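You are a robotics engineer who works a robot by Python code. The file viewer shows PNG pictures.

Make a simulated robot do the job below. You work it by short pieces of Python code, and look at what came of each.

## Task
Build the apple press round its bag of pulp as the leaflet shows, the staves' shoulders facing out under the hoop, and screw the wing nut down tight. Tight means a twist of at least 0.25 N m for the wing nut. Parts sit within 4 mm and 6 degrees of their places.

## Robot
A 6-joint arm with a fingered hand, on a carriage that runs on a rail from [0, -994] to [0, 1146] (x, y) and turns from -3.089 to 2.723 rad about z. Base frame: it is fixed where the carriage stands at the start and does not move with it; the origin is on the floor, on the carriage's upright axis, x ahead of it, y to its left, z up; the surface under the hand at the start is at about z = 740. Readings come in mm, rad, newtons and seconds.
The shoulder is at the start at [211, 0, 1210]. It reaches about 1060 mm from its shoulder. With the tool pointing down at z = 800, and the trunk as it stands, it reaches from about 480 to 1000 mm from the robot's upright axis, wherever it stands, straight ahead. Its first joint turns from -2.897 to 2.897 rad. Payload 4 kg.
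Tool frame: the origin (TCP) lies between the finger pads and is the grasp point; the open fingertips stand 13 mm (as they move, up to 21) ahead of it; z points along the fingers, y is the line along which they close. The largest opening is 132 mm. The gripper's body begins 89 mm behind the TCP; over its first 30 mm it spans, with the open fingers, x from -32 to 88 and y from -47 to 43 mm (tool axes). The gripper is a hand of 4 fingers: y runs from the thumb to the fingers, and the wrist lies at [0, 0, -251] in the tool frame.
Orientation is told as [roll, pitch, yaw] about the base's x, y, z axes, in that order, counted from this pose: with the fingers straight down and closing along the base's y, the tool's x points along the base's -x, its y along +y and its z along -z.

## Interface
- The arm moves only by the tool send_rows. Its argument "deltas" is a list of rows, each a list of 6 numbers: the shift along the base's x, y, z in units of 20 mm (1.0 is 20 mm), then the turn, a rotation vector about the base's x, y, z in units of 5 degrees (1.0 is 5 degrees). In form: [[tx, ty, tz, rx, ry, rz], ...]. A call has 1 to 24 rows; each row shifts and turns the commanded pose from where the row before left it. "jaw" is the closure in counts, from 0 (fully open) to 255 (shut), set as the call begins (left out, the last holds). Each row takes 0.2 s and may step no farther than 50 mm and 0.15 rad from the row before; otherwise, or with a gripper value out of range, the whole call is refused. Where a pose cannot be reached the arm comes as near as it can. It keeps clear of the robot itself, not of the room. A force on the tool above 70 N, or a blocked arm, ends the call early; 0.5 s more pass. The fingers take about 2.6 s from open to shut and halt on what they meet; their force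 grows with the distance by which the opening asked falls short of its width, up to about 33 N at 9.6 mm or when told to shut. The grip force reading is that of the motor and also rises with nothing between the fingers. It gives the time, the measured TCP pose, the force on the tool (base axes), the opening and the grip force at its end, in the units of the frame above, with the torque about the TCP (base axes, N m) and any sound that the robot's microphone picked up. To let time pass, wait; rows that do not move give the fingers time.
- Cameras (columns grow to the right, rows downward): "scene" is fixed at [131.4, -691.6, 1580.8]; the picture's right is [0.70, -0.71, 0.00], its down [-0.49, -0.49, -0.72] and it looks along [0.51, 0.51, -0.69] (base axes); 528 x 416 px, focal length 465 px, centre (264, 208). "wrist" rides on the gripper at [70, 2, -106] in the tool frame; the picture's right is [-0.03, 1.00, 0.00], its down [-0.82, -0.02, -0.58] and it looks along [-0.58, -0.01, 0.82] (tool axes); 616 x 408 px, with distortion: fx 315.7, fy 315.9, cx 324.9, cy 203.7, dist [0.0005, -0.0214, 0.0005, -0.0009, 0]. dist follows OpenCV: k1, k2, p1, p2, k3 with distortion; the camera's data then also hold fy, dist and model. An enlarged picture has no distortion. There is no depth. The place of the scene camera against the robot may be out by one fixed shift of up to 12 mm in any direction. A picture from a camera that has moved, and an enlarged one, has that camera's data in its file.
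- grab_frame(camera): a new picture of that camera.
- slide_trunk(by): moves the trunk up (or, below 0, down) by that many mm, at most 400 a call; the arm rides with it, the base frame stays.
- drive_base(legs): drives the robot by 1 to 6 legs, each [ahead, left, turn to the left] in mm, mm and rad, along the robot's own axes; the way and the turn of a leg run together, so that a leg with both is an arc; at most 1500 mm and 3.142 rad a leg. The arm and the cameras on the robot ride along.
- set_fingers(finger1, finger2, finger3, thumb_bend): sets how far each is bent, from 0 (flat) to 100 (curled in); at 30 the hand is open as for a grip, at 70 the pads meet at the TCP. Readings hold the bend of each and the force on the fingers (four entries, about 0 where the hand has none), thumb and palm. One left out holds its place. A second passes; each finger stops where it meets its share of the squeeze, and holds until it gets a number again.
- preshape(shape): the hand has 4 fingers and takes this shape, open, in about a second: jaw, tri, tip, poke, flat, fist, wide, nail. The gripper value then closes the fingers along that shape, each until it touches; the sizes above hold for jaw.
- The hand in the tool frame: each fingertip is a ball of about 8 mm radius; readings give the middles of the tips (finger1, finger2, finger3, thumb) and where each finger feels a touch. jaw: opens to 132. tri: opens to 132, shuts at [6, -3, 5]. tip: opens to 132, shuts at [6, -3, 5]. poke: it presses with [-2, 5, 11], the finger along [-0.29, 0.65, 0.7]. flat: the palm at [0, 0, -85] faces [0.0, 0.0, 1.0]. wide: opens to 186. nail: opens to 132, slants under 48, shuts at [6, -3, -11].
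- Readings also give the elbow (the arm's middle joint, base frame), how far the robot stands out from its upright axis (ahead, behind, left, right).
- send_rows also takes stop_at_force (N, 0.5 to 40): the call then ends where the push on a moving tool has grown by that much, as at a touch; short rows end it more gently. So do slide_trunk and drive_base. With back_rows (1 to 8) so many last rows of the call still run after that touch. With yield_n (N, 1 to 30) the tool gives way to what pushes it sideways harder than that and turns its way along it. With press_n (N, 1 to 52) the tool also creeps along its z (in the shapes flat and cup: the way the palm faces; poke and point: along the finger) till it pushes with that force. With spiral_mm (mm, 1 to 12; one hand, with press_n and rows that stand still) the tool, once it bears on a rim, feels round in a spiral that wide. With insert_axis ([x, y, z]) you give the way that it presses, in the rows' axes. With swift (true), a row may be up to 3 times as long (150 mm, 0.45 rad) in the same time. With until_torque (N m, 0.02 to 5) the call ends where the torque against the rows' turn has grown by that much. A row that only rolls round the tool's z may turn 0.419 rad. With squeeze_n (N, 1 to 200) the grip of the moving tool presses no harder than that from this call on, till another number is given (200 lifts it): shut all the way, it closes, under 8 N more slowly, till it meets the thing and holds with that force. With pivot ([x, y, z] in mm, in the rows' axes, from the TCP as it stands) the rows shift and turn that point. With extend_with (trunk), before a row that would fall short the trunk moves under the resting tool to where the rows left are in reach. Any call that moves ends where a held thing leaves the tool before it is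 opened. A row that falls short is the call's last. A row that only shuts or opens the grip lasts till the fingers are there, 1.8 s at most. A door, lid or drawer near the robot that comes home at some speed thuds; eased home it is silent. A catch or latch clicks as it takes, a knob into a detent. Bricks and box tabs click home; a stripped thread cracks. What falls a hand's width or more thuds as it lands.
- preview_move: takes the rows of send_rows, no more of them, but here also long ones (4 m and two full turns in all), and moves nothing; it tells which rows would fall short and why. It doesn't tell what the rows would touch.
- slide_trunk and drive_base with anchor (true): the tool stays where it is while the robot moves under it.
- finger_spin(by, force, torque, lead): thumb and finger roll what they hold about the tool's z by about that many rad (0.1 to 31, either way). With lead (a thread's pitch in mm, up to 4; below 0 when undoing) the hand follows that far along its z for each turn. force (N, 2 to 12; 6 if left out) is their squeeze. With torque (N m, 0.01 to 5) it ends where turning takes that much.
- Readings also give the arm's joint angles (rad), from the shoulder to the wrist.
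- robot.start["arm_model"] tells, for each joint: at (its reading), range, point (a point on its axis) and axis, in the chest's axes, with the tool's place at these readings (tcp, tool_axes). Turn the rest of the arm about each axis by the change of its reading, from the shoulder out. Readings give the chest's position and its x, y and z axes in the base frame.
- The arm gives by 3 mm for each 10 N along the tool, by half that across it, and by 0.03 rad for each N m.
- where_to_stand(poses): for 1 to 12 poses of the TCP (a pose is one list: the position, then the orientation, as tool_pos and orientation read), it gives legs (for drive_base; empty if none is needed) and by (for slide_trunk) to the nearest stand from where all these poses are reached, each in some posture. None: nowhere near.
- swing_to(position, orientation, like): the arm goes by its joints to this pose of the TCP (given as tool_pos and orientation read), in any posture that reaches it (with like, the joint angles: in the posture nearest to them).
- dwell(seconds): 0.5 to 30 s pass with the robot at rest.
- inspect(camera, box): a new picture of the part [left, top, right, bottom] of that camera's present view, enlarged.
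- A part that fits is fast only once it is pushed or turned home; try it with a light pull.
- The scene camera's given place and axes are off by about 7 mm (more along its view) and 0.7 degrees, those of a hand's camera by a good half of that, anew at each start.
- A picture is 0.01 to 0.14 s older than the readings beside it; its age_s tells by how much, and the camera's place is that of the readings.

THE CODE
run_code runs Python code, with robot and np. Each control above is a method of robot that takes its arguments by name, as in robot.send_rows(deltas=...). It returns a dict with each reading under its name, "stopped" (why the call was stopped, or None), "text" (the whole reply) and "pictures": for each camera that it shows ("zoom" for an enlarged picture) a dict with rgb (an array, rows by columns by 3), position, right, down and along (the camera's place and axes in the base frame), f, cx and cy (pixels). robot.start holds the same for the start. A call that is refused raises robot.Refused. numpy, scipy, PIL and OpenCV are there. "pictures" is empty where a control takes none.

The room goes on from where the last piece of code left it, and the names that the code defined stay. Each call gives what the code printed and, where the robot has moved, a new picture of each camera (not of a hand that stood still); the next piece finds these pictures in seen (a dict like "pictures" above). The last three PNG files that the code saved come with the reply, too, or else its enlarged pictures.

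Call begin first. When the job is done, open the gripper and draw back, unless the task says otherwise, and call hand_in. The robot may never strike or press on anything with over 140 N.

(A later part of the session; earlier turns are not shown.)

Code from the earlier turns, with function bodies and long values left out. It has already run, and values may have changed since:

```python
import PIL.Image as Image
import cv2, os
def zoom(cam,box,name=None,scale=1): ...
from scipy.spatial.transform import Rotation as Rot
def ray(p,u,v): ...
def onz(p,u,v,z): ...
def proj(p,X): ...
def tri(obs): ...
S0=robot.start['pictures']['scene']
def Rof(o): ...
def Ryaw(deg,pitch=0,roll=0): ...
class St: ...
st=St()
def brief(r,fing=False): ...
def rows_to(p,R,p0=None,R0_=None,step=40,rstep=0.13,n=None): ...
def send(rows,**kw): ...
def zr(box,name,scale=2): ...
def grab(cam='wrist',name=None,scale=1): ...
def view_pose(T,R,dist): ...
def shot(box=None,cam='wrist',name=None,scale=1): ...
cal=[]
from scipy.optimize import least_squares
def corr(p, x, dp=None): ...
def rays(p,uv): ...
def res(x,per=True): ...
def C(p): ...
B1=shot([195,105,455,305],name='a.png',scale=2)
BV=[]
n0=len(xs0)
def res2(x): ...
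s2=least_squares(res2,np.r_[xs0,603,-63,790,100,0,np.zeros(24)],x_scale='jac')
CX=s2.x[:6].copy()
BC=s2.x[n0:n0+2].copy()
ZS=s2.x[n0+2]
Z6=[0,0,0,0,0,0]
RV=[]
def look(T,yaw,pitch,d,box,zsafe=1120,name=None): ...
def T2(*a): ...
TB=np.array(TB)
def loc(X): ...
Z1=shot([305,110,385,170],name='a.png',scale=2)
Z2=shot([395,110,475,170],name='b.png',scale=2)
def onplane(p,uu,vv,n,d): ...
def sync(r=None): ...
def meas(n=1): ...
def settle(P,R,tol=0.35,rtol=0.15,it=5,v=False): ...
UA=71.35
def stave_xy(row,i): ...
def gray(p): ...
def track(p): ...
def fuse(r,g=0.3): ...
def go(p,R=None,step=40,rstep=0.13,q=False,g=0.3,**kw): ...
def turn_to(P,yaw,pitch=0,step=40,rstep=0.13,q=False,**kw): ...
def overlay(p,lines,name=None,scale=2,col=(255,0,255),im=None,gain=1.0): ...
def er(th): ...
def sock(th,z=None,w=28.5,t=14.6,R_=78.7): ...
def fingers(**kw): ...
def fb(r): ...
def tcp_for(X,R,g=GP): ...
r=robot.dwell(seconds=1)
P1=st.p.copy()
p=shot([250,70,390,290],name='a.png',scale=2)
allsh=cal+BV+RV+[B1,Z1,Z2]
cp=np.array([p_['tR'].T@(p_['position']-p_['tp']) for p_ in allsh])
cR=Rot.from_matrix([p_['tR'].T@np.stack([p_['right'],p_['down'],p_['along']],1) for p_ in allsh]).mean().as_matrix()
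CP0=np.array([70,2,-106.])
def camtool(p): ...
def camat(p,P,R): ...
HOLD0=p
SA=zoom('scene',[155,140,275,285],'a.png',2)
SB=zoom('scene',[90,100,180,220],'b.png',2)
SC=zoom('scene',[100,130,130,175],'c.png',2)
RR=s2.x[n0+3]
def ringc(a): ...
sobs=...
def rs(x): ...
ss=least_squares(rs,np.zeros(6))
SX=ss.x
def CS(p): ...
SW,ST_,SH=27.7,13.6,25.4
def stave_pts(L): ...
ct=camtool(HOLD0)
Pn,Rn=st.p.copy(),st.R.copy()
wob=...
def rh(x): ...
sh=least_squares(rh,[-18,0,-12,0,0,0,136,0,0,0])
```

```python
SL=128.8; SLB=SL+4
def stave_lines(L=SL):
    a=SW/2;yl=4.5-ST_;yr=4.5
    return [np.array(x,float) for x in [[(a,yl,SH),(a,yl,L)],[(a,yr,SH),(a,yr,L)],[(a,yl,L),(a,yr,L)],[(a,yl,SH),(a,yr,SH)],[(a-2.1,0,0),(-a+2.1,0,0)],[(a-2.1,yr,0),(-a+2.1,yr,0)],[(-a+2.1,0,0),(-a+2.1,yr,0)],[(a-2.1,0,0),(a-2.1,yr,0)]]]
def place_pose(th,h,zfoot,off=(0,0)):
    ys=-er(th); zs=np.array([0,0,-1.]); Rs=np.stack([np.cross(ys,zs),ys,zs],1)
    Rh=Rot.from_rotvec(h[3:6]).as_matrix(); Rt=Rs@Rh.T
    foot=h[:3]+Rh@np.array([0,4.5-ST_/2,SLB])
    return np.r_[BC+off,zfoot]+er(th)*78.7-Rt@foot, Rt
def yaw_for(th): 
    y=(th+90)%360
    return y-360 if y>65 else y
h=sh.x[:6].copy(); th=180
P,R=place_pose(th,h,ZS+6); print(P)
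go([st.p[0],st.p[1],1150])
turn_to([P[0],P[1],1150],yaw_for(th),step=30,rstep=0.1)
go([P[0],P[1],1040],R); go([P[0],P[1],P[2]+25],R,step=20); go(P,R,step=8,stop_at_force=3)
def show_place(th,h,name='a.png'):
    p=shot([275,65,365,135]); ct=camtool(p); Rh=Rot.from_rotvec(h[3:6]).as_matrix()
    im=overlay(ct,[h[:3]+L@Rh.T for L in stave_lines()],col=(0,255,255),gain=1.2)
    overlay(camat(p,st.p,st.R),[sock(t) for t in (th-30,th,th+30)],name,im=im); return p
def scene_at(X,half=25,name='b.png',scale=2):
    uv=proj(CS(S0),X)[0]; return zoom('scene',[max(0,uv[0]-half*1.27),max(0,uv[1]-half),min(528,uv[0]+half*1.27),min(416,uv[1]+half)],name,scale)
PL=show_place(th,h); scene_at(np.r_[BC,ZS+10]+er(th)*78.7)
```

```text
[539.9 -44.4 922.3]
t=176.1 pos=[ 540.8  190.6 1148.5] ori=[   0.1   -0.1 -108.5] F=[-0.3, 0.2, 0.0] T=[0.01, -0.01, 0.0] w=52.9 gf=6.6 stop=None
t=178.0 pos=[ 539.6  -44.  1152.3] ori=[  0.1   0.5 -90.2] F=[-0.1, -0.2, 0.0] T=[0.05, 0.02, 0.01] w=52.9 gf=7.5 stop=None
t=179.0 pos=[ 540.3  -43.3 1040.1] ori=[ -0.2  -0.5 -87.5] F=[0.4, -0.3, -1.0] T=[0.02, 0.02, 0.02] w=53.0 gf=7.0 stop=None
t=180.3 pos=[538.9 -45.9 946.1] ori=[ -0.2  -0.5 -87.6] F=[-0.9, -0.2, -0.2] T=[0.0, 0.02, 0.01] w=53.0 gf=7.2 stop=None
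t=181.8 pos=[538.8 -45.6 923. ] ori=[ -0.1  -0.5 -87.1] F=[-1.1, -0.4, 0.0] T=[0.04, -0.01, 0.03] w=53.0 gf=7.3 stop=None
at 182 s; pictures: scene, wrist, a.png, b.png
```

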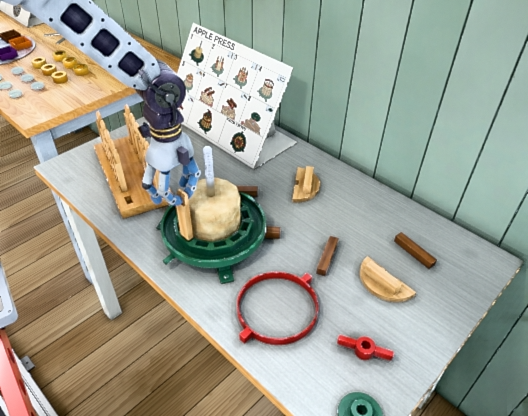

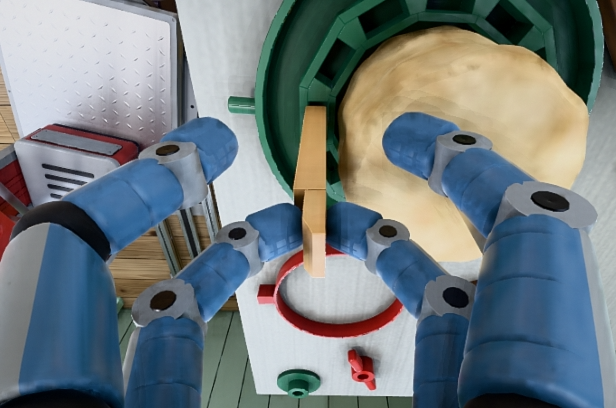

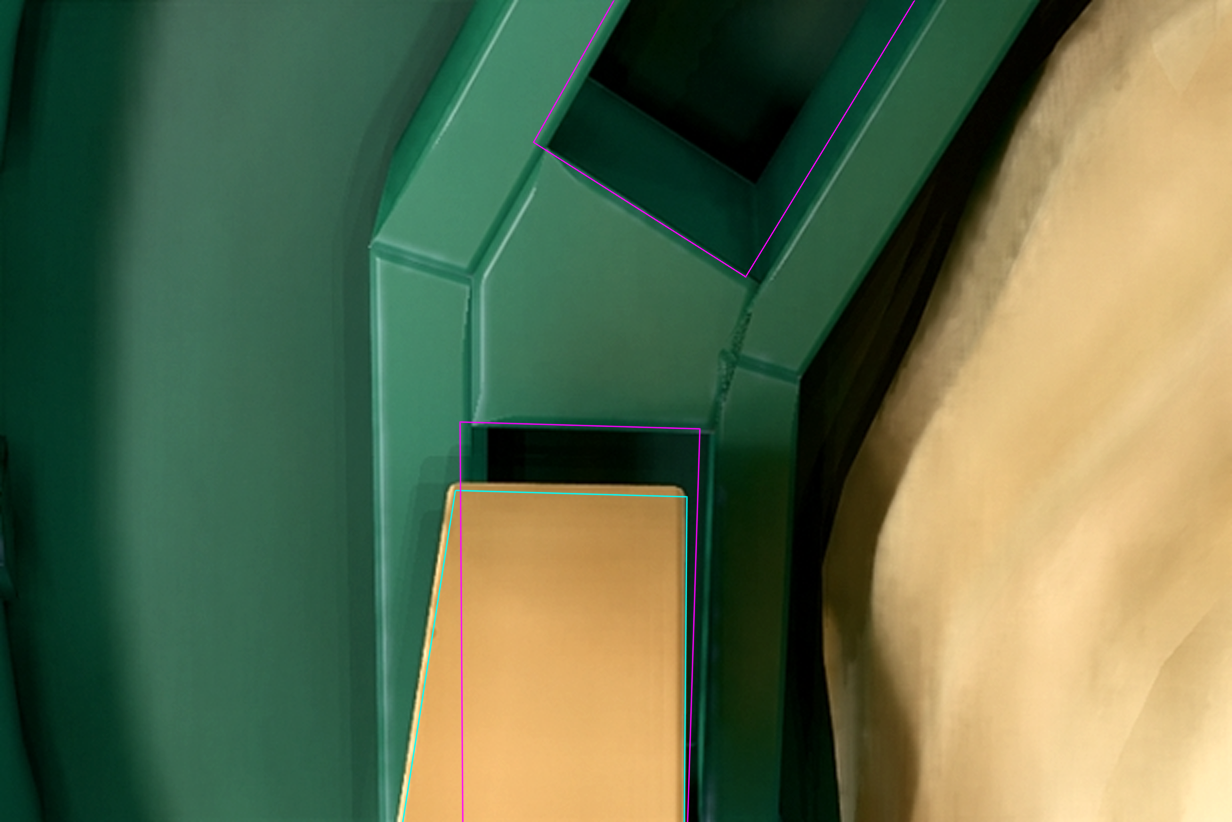

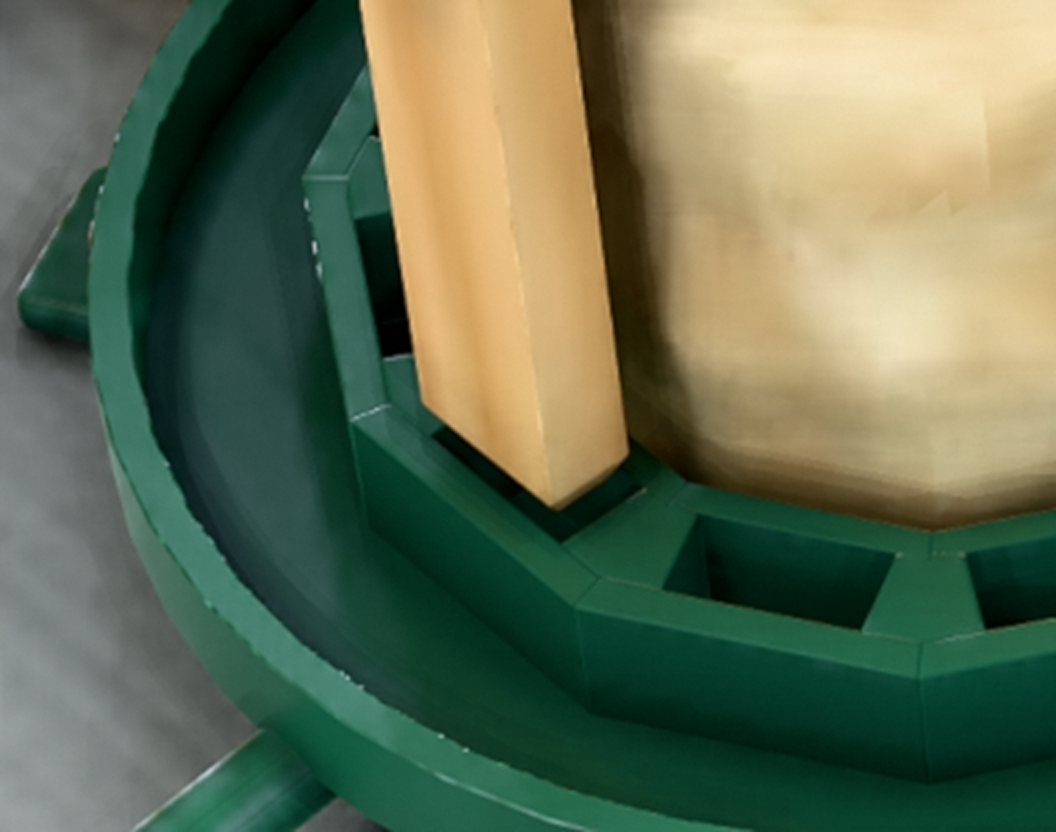

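```python
st.p=st.p+[-0.8,0,0]
go(P-[0,0,4],R,g=0)
r=go(P-[0,0,14],R,step=2,stop_at_force=3,g=0); fb(r)
if not r['stopped']:
    r=go(P-[0,0,34],R,step=2,stop_at_force=3,g=0); fb(r)
PL=show_place(th,h); scene_at(np.r_[BC,ZS+60]+er(th)*78.7,45)
```

```text
t=182.9 pos=[541.5 -44.7 916.6] ori=[ -0.2  -0.5 -87.1] F=[0.0, -0.5, -1.2] T=[0.01, 0.04, 0.01] w=53.0 gf=7.1 stop=None
t=184.3 pos=[541.2 -45.8 908. ] ori=[ -0.1  -0.5 -87.1] F=[0.1, 0.6, -1.2] T=[-0.01, 0.04, 0.02] w=53.0 gf=7.2 stop=None
   bend=[54.0, 70.0, 70.0, 54.0] ff=[0.0, 7.0, 7.0, 0.0, 0.1, 0.0] tips=[[18.2, 33.8, 5.4], [-17.2, 9.9, 1.5], [-17.6, -10.4, 2.3], [18.4, -33.6, 5.6]] touch=[None, [-18.0, 4.4, 2.6], [-19.2, -3.8, 2.3], None] F=[0.1, 0.6, -1.2] T=[-0.01, 0.04, 0.02] gf=7.2
t=186.5 pos=[541.8 -45.1 896.2] ori=[ -0.1  -0.5 -87.1] F=[-0.8, 0.1, 1.2] T=[-0.03, -0.01, -0.02] w=53.0 gf=8.2 stop=stopped in row 8: the force on the tool changed by as much as was asked; the commanded pose now lies on the row's line, as far along as the tool got
   bend=[54.0, 70.0, 70.0, 54.0] ff=[0.0, 8.3, 8.4, 0.0, 0.1, 0.1] tips=[[18.2, 33.8, 5.4], [-17.2, 9.9, 1.5], [-17.6, -10.4, 2.3], [18.4, -33.6, 5.6]] touch=[None, [-18.3, 5.0, 2.3], [-18.8, -4.6, 0.9], None] F=[-0.8, 0.1, 1.2] T=[-0.03, -0.01, -0.02] gf=8.2
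at 187 s; pictures: scene, wrist, a.png, b.png
```

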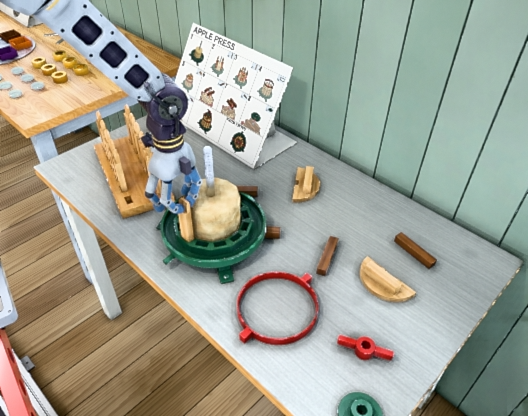

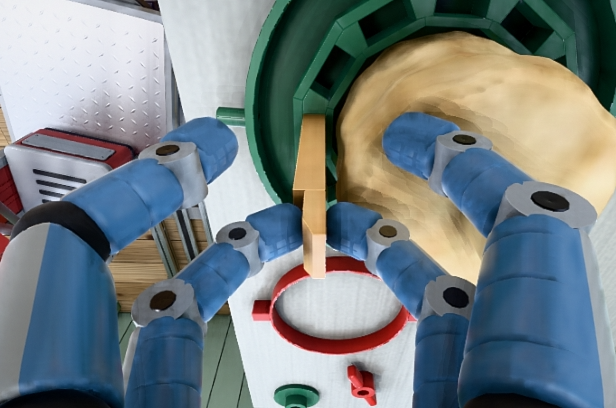

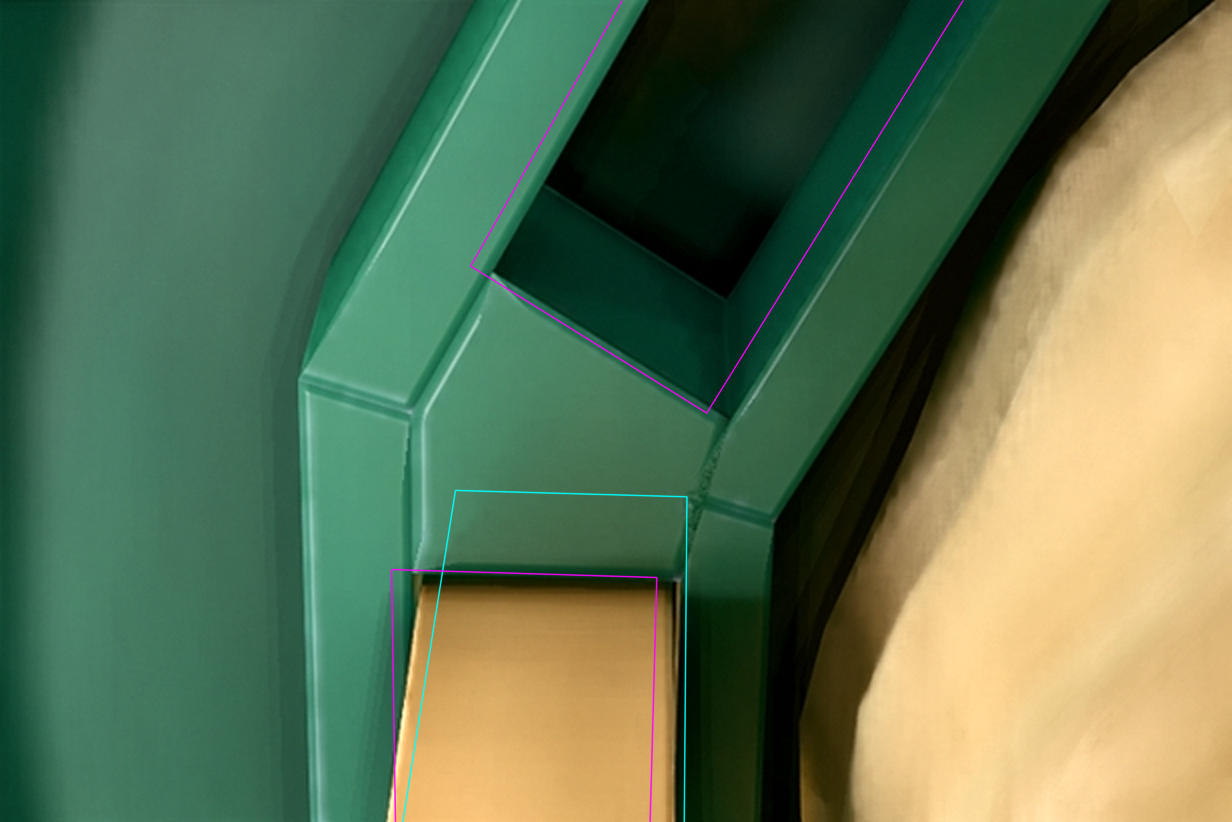

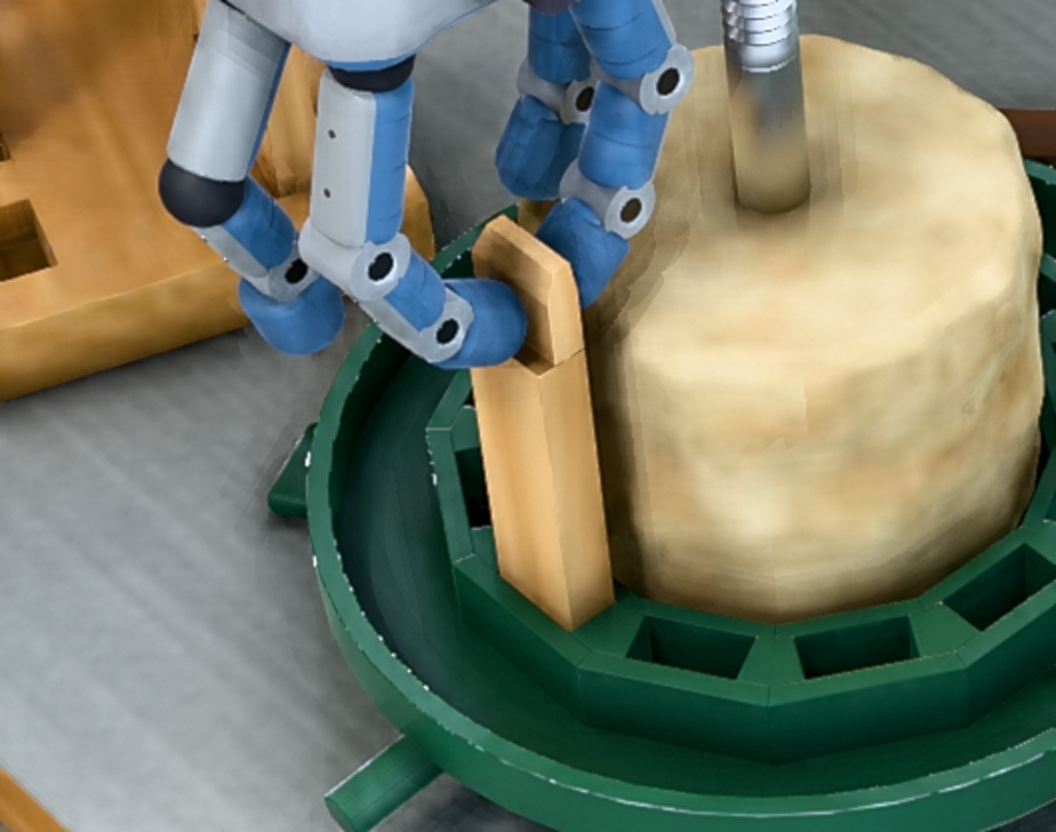

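```python
fb(fingers(finger2=64,finger3=64))
go(st.p+[0,0,35],step=8,stop_at_force=4)
go([st.p[0],st.p[1],1060])
def placed_lines(th,ztop):
    ys=-er(th); zs=np.array([0,0,-1.]); Rs=np.stack([np.cross(ys,zs),ys,zs],1)
    o=np.r_[BC,ztop]+er(th)*(78.7-2.3)
    return [o+L@Rs.T for L in stave_lines(ztop-ZS)]
p=shot([270,20,380,150]); overlay(C(p),placed_lines(180,ZS-20+SLB),'a.png')
p=scene_at(np.r_[BC,ZS+60]+er(th)*78.7,40); overlay(CS(p),placed_lines(180,ZS-20+SLB),'b.png');
```

```text
bend=[54.0, 64.0, 64.0, 54.0] ff=[0.0, 0.0, 0.1, 0.0, 0.1, 0.0] tips=[[18.2, 33.8, 5.4], [-17.9, 18.8, 5.0], [-18.7, -18.2, 4.9], [18.4, -33.6, 5.6]] touch=None F=[1.0, -0.5, -0.7] T=[-0.06, 0.03, 0.03] gf=0.1
t=190.1 pos=[539.9 -44.3 930.8] ori=[ -0.5  -0.9 -87.6] F=[-1.4, 0.1, -0.4] T=[-0.02, -0.02, -0.02] w=53.0 gf=0.0 stop=None
t=191.3 pos=[ 539.6  -43.5 1057.2] ori=[ -0.4  -0.9 -87.6] F=[-0.6, -0.6, -0.3] T=[0.05, 0.01, 0.0] w=53.0 gf=0.0 stop=None
at 192 s; pictures: scene, wrist, a.png, b.png
```

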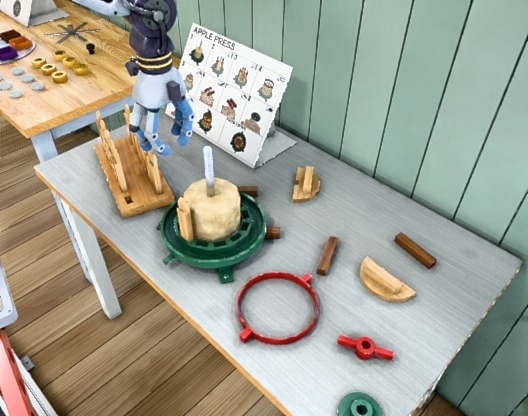

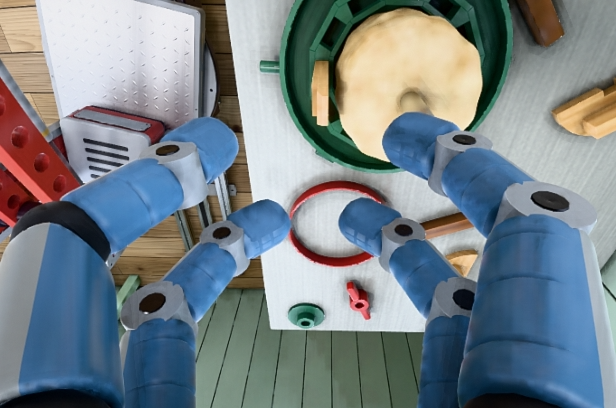

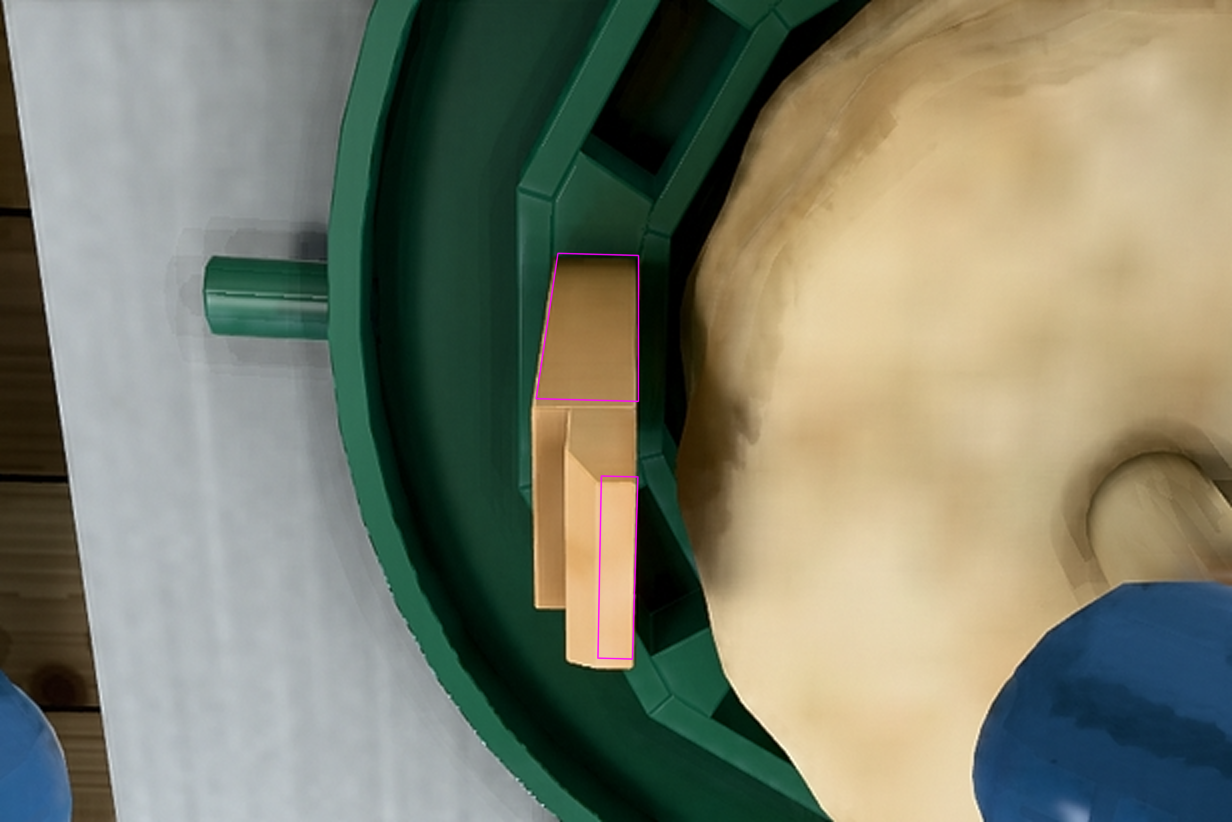

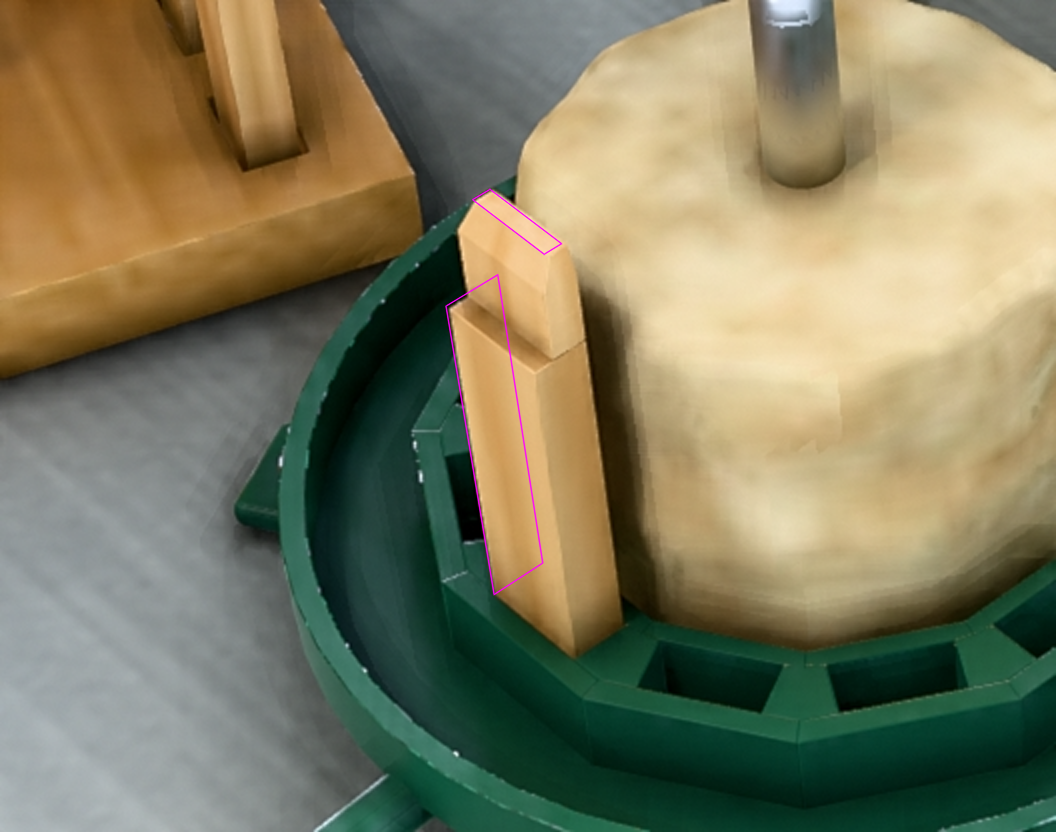

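```python
from scipy.ndimage import map_coordinates, gaussian_filter
def edgefit(cam,chan,segf,x0,sig,widths=(14,7,4),n=14,sign=None):
    x=np.array(x0,float); ch=gaussian_filter(chan.astype(float),0.7)
    for w in widths:
        obs=[]
        for k,L in enumerate(segf(x)):
            ts=np.linspace(0.1,0.9,n); X=L[0]+np.outer(ts,L[1]-L[0]); q=proj(cam,X); d=q[-1]-q[0]; d/=np.linalg.norm(d); nn=np.array([-d[1],d[0]])
            s_=np.arange(-w,w+.01,0.25)
            for t,qq in zip(ts,q):
                if not(3<qq[0]<ch.shape[1]-3 and 3<qq[1]<ch.shape[0]-3): continue
                pts=qq+np.outer(s_,nn); v=map_coordinates(ch,[pts[:,1]-.5,pts[:,0]-.5],order=1,mode='nearest'); g=np.gradient(v)*4
                g=np.abs(g) if sign is None or sign[k]==0 else g*sign[k]
                j=np.argmax(g)
                if g[j]>4 and 0<j<len(s_)-1: obs.append((k,t,pts[j],nn))
        def f(x):
            S=segf(x); q=proj(cam,np.array([S[k][0]+t*(S[k][1]-S[k][0]) for k,t,_,_ in obs]))
            return np.r_[[(qq-o[2])@o[3] for qq,o in zip(q,obs)],(x-x0)/sig]
        so=least_squares(f,x,loss='soft_l1',f_scale=0.7); x=so.x
    e=np.abs(so.fun[:len(obs)]); return x,(len(obs),round(float(np.median(e)),2),round(float((e<1).mean()),2))
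def inhand_segs(x):
    a=SW/2;yl=4.5-ST_;yr=4.5;Rh=Rot.from_rotvec(x[3:6]).as_matrix()
    S=[[(a,yl,SH),(a,yl,SL)],[(a,yr,SH),(a,yr,SL)],[(a,yl,SL),(a,yr,SL)],[(a-2.1,yr,0),(-a+2.1,yr,0)],[(-a+2.1,0,0),(-a+2.1,yr,0)],[(a,-4.5,9),(-a,-4.5,9)],[(a,yr,6),(a,yr,SH)]]
    return [x[:3]+np.array(L)@Rh.T for L in S]
H0=np.array([-18.3,0,-13,0,0,0.])
def inhand(p,name='a.png'):
    ct=camtool(p); im=p['rgb'].astype(float); ch=im[...,0]-im[...,2]
    x,qual=edgefit(ct,ch,inhand_segs,H0,np.array([1.5,1.5,1.0,.05,.05,.08]),sign=[-1*-1,-1,1,1,1,-1,-1] if False else None)
    Rh=Rot.from_rotvec(x[3:6]).as_matrix()
    print('inhand',np.round(x[:3],1),np.round(np.degrees(x[3:]),1),'foot',x[:3]+Rh@np.array([0,4.5-ST_/2,SLB]),qual)
    if name: overlay(ct,inhand_segs(x),name,col=(0,255,255))
    return x
inhand(HOLD0,None)
def pick_stave(row,i):
    R=Ryaw(UA-180); P=tcp_for([*stave_xy(row,i),870],R)
    if st.p[2]<1040: go([st.p[0],st.p[1],1050],q=True)
    turn_to([P[0],P[1],max(1050,st.p[2])],UA-180,q=True)
    go([P[0],P[1],950],q=True); go([P[0],P[1],897],q=True); r=go(P,step=8,stop_at_force=4)
    assert not r['stopped']
    r=fingers(finger2=80,finger3=80); r=robot.dwell(seconds=0.6); fb(r)
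    assert min(r['finger forces'][1:3])>4
    r=go(P+[0,0,32],step=6,q=True,stop_at_force=6); assert not r['stopped']
    go(P+[0,0,170],step=25,q=True)
    go([770,230,1044],step=30,q=True)
    p=shot([250,70,390,290]); assert min(st.last['finger forces'][1:3])>4
    return inhand(p)
fingers(finger2=62,finger3=62)
h=pick_stave('B',0)
```

```text
inhand [-19.1   0.2 -13.6] [-0.1  1.1  2.6] foot [-16.6  -1.8 119.2] (97, 0.25, 0.97)
t=197.4 pos=[614.9 164.9 875.3] ori=[  -0.2    0.  -108.6] F=[0.7, 0.2, 0.4] T=[0.02, -0.02, -0.01] w=53.0 gf=0.0 stop=None
   bend=[54.0, 70.0, 70.0, 54.0] ff=[0.0, 7.3, 7.4, 0.1, 0.0, 0.0] tips=[[18.2, 33.8, 5.4], [-18.5, 9.6, 1.8], [-18.6, -9.9, 2.3], [18.4, -33.6, 5.6]] touch=[None, [-18.3, 5.3, 1.4], [-18.0, -3.3, 2.7], None] F=[-0.5, 0.2, 0.2] T=[-0.01, 0.02, -0.04] gf=7.1
inhand [-15.1   0.6 -14.2] [ 0.2 -0.9  1.1] foot [-17.   -2.1 118.5] (98, 0.28, 0.89)
at 205 s; pictures: scene, wrist, a.png
```

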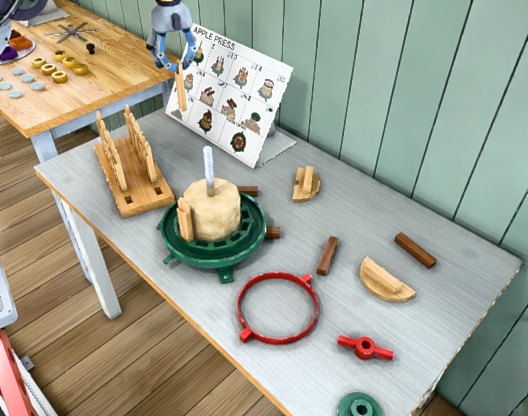

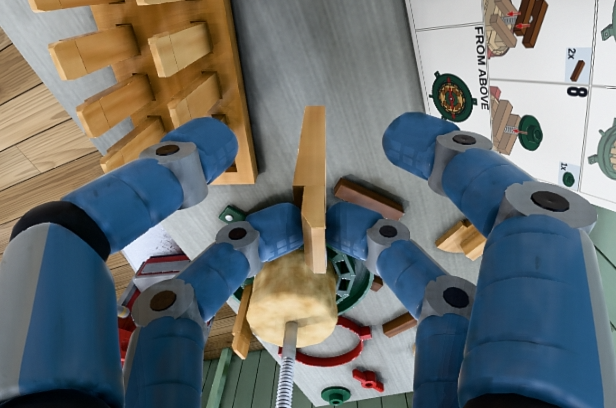

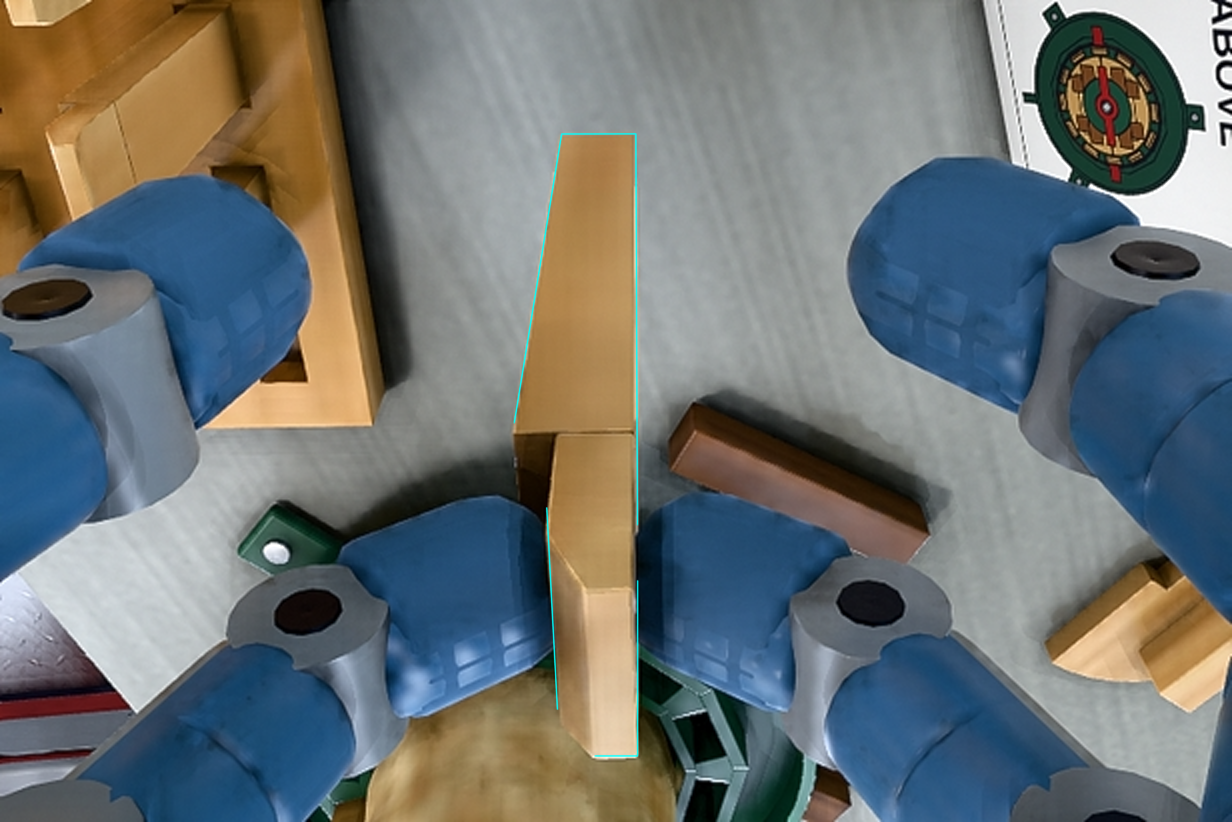

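```python
H0=np.array([-18.0,0.2,-12.5,0,0,0.02])
def inhand(p,name='a.png'):
    ct=camtool(p); im=p['rgb'].astype(float); ch=im[...,0]-im[...,2]
    x,qual=edgefit(ct,ch,inhand_segs,H0,np.array([1.5,1.5,0.5,.05,.006,.08]))
    Rh=Rot.from_rotvec(x[3:6]).as_matrix()
    print('inhand',np.round(x[:3],1),np.round(np.degrees(x[3:]),1),'foot',x[:3]+Rh@np.array([0,4.5-ST_/2,SLB]),qual)
    if name: overlay(ct,inhand_segs(x),name,col=(0,255,255))
    return x
h=inhand(shot([250,70,390,290]),None)
def hover_stave(th,h,yaw=None):
    P,R=place_pose(th,h,ZS+6); yaw=yaw_for(th) if yaw is None else yaw
    go([st.p[0],st.p[1],1150],q=True)
    r=turn_to([P[0],P[1],1150],yaw,step=30,rstep=0.11,q=True); assert not r['stopped']
    go([P[0],P[1],1090],R,q=True); go([P[0],P[1],1045],R,q=True)
    print('q',st.last['joint angles'],'err',np.array(st.last['tool_pos'])-[P[0],P[1],1045],np.degrees(Rot.from_matrix(Rof(st.last['orientation'])@R.T).as_rotvec()))
    r=go([P[0],P[1],P[2]+30],R,step=8,q=True,stop_at_force=2.5); assert not r['stopped']
    r=go(P,R,step=6,stop_at_force=2.5); assert not r['stopped']
    return P,R
def insert_stave(P,R):
    r=go(P-[0,0,32],R,step=2,stop_at_force=3,g=0); d=P[2]-6-r['tool_pos'][2]; print('depth',round(d,1)); fb(r); return d
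def release_stave():
    r=fingers(finger2=64,finger3=64)
    r=go(st.p+[0,0,35],step=8,stop_at_force=4,q=True); assert not r['stopped']
    go([st.p[0],st.p[1],1060],q=True); fingers(finger2=62,finger3=62)
th=90
P,R=hover_stave(th,h); PL=show_place(th,h)
d=insert_stave(P,R)
```

```text
inhand [-15.8   0.6 -13.6] [ 0.2 -0.6  1. ] foot [-17.2  -2.1 119.2] (98, 0.35, 0.87)
q [1.445, 0.464, 0.0, 1.635, -0.005, 1.03, 1.457] err [-0.6 -0.5  1.3] [-0.2 -0.1 -0.1]
t=216.4 pos=[633.2  13.4 920.3] ori=[   0.4    0.7 -179.1] F=[-0.2, 0.4, -0.3] T=[-0.01, -0.02, -0.01] w=53.0 gf=7.7 stop=None
t=220.2 pos=[633.2  15.3 898.2] ori=[   0.4    0.6 -179.1] F=[0.0, 0.5, 0.5] T=[0.02, 0.03, -0.02] w=53.0 gf=8.2 stop=stopped in row 14: the force on the tool changed by as much as was asked; the commanded pose now lies on the row's line, as far along as the tool got
depth 17.9
   bend=[54.0, 70.0, 70.0, 54.0] ff=[0.0, 8.5, 8.3, 0.1, 0.0, 0.0] tips=[[18.2, 33.8, 5.4], [-18.5, 9.6, 1.8], [-18.6, -9.9, 2.3], [18.4, -33.6, 5.6]] touch=[None, [-17.9, 4.8, 1.7], [-18.0, -3.2, 2.1], None] F=[0.0, 0.5, 0.5] T=[0.02, 0.03, -0.02] gf=8.2
at 220 s; pictures: scene, wrist, a.png
```

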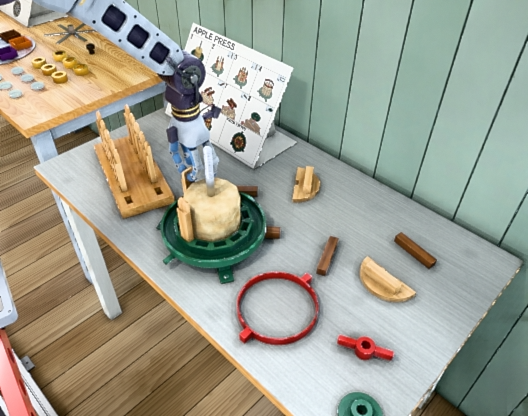

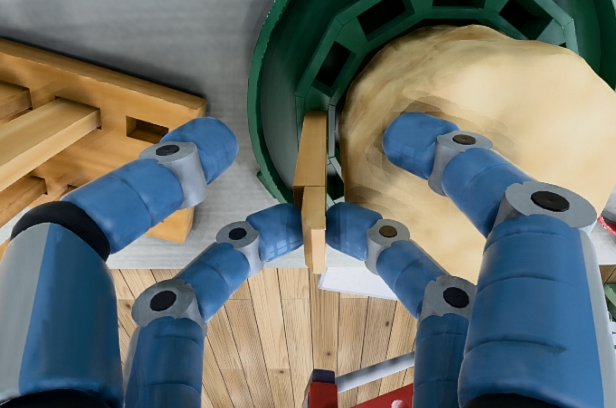

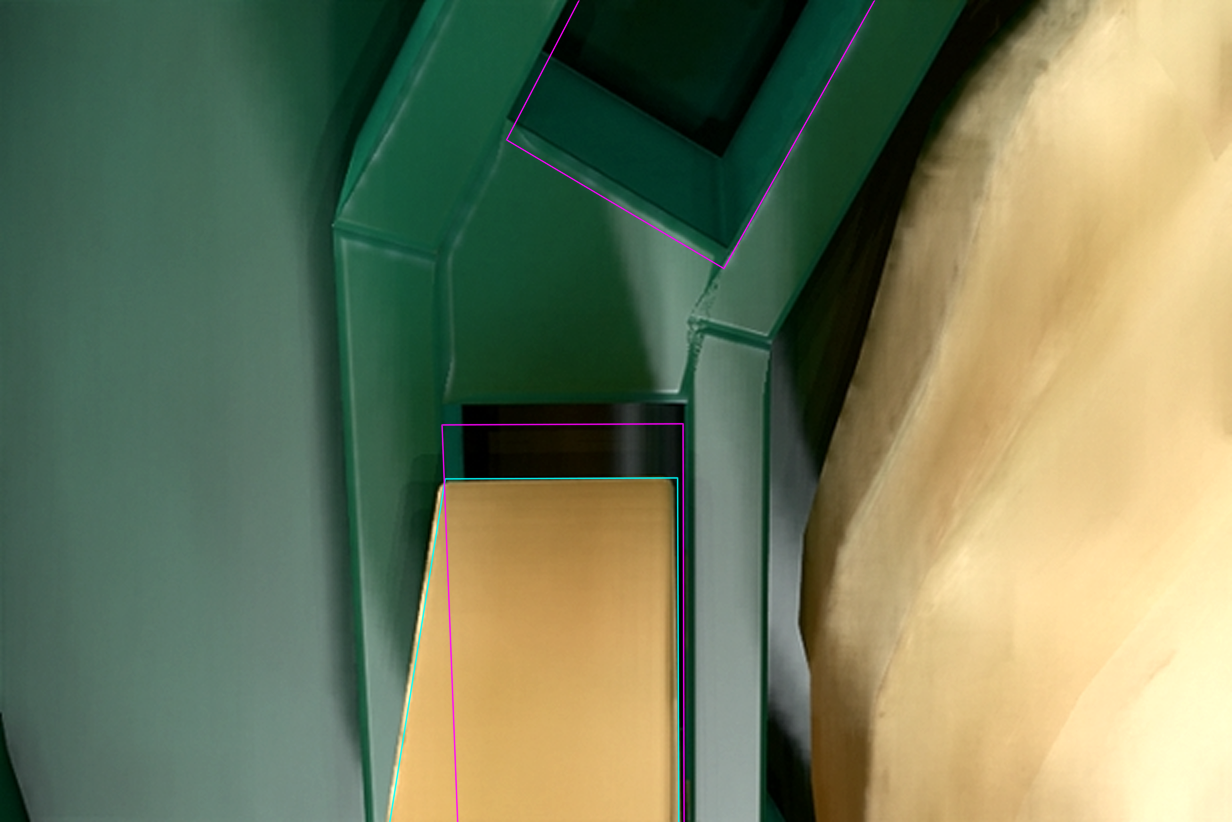

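```python
release_stave()
ZT=ZS-20+SLB
def check_stave(th):
    p=shot([270,20,380,150]); return cv2.resize(overlay(C(p),placed_lines(th,ZT))[:,300:950],None,fx=.6,fy=.6,interpolation=cv2.INTER_AREA)
chk=[check_stave(90)]
def do_stave(row,i,th,yaw=None):
    h=pick_stave(row,i)
    P,R=hover_stave(th,h,yaw); show_place(th,h,'b.png')
    d=insert_stave(P,R)
    assert d>15, 'not in'
    release_stave(); chk.append(check_stave(th))
    Image.fromarray(np.hstack(chk[-3:])).save('c.png')
do_stave('A',1,270)
```

```text
t=231.5 pos=[554.1 237.  873.4] ori=[   0.2    0.3 -108.6] F=[-0.4, 1.2, -0.6] T=[-0.01, -0.01, 0.0] w=53.0 gf=0.1 stop=None
   bend=[54.0, 70.0, 70.0, 54.0] ff=[0.0, 7.1, 7.0, 0.1, 0.0, 0.0] tips=[[18.2, 33.8, 5.4], [-18.4, 9.5, 1.9], [-18.2, -10.3, 1.6], [18.4, -33.6, 5.6]] touch=[None, [-18.0, 4.7, 2.1], [-18.4, -4.2, 2.1], None] F=[-0.3, 0.5, -0.1] T=[0.01, 0.01, 0.0] gf=6.9
inhand [-14.    0.4 -15.3] [ 0.1 -1.3  1.9] foot [-17.1  -2.1 117.5] (98, 0.4, 0.82)
q [1.717, 0.497, 0.0, 1.58, -0.009, 1.089, -1.974] err [-2.2  0.2  0.3] [0.1 0.2 0.1]
t=251.3 pos=[ 601.7 -140.3  920.8] ori=[0.1 1.5 2. ] F=[0.1, 0.6, 0.1] T=[-0.01, 0.03, 0.02] w=53.0 gf=7.0 stop=None
t=255.2 pos=[ 603.5 -142.4  898.7] ori=[0.1 1.4 2.1] F=[-0.1, -0.5, 0.9] T=[-0.03, 0.0, -0.02] w=53.0 gf=8.8 stop=stopped in row 14: the force on the tool changed by as much as was asked; the commanded pose now lies on the row's line, as far along as the tool got
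depth 15.8
   bend=[54.0, 70.0, 70.0, 54.0] ff=[0.0, 8.3, 8.3, 0.0, 0.1, 0.0] tips=[[18.2, 33.8, 5.4], [-18.4, 9.5, 1.9], [-18.2, -10.3, 1.6], [18.4, -33.6, 5.6]] touch=[None, [-17.2, 4.9, 1.8], [-18.9, -3.6, 2.0], None] F=[-0.1, -0.5, 0.9] T=[-0.03, 0.0, -0.02] gf=8.8
at 261 s; pictures: scene, wrist, a.png, b.png, c.png
```

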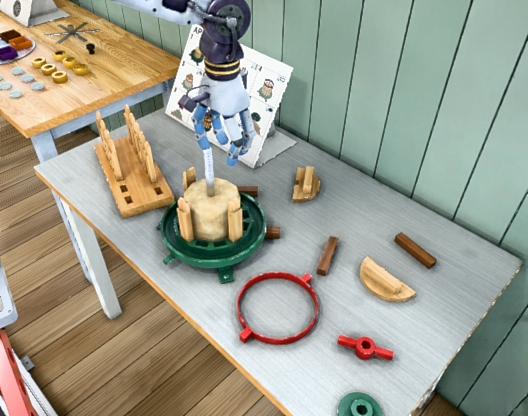

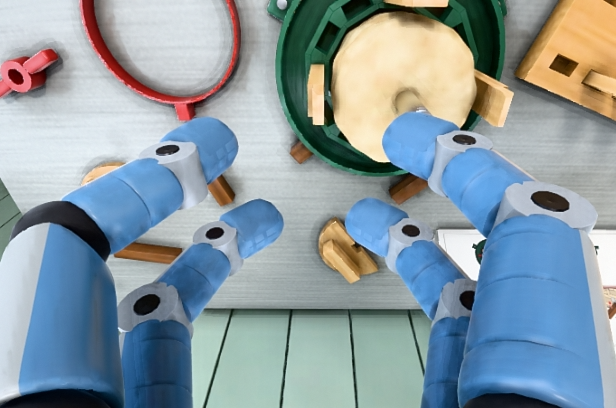

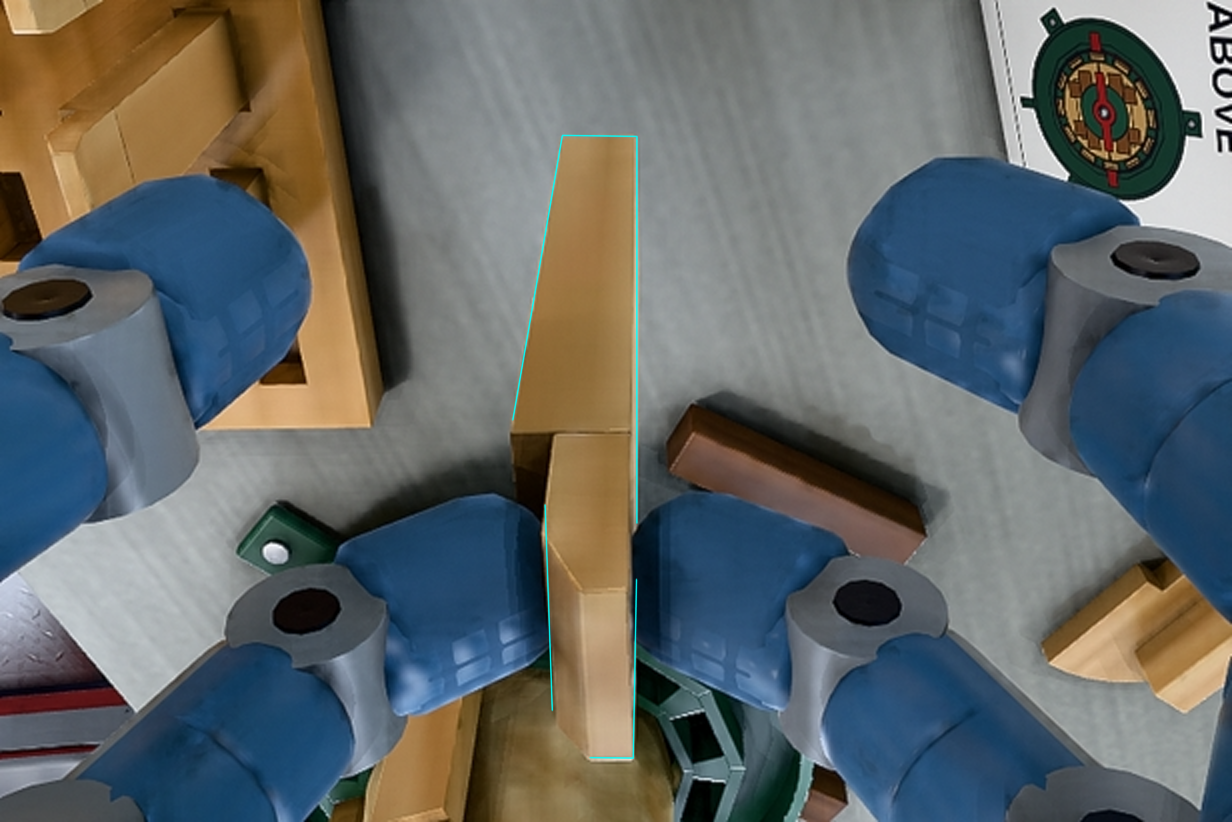

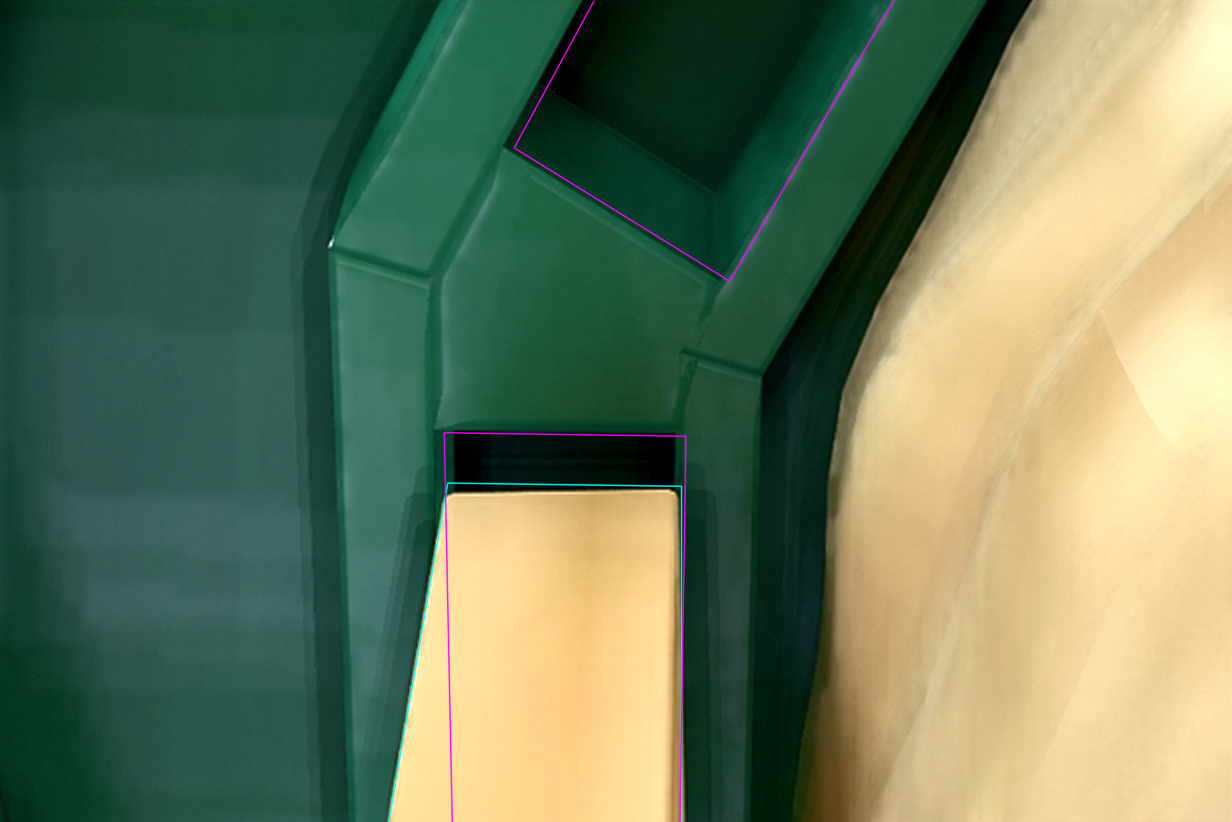

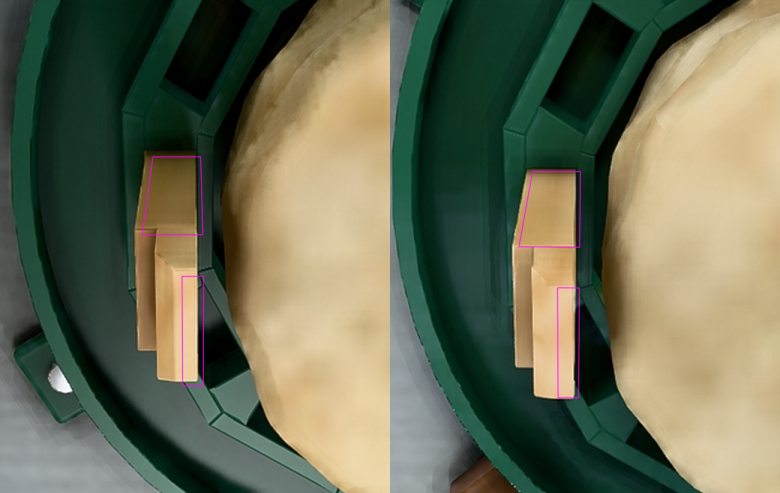

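```python
H0=np.array([-17.3,0.3,-11.7,0,0,0.012])
def inhand(p,name='a.png'):
    ct=camtool(p); im=p['rgb'].astype(float); ch=im[...,0]-im[...,2]
    x,qual=edgefit(ct,ch,inhand_segs,H0,np.array([1.5,1.5,0.05,.05,.02,.01]))
    Rh=Rot.from_rotvec(x[3:6]).as_matrix()
    print('inhand',np.round(x[:3],1),np.round(np.degrees(x[3:]),1),'foot',x[:3]+Rh@np.array([0,4.5-ST_/2,SLB]),qual)
    if name: overlay(ct,inhand_segs(x),name,col=(0,255,255))
    return x
def do_stave(row,i,th,yaw=None,pics=False):
    h=pick_stave(row,i)
    P,R=hover_stave(th,h,yaw); show_place(th,h,'b.png')
    d=insert_stave(P,R)
    assert d>16.5, 'not in'
    release_stave(); chk.append(check_stave(th))
    if not pics:
        for f in('a.png','b.png'): os.remove(f)
    Image.fromarray(np.hstack(chk[-3:])).save('c.png')
do_stave('B',1,0,-270,pics=True)
```

```text
t=267.6 pos=[629.7 211.7 873.9] ori=[   0.1    0.1 -108.7] F=[-0.1, -0.5, 0.4] T=[-0.02, -0.01, 0.01] w=53.0 gf=0.0 stop=None
   bend=[54.0, 70.0, 70.0, 54.0] ff=[0.1, 8.1, 8.1, 0.0, 0.1, 0.0] tips=[[18.2, 33.8, 5.4], [-17.6, 10.1, 1.8], [-18.0, -10.4, 2.2], [18.4, -33.6, 5.6]] touch=[None, [-17.8, 5.0, 1.8], [-17.3, -3.6, 1.8], None] F=[0.3, 0.5, -0.1] T=[0.03, -0.02, 0.03] gf=7.8
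inhand [-19.1   0.3 -11.7] [-0.1  0.4  2.3] foot [-18.   -1.8 121.1] (98, 1.0, 0.51)
q [1.588, 0.649, 0.0, 1.318, 0.007, 1.176, 2.864] err [ 0.  -0.1 -1.5] [-0.1  0.1 -0.4]
t=288.8 pos=[695.2 -82.7 923.2] ori=[-0.1 -0.7 92.2] F=[-0.7, 0.4, 0.4] T=[-0.03, 0.04, -0.01] w=53.0 gf=8.1 stop=None
t=293.0 pos=[693.8 -82.9 896.7] ori=[-0.1 -0.7 92.2] F=[0.0, -0.1, 0.2] T=[0.03, -0.01, 0.02] w=53.0 gf=8.4 stop=stopped in row 16: the force on the tool changed by as much as was asked; the commanded pose now lies on the row's line, as far along as the tool got
depth 21.0
   bend=[54.0, 70.0, 70.0, 54.0] ff=[0.0, 8.8, 8.9, 0.0, 0.0, 0.0] tips=[[18.2, 33.8, 5.4], [-17.6, 10.1, 1.8], [-18.0, -10.4, 2.2], [18.4, -33.6, 5.6]] touch=[None, [-17.3, 5.3, 2.2], [-19.5, -3.9, 2.3], None] F=[0.0, -0.1, 0.2] T=[0.03, -0.01, 0.02] gf=8.4
at 299 s; pictures: scene, wrist, a.png, b.png, c.png
```

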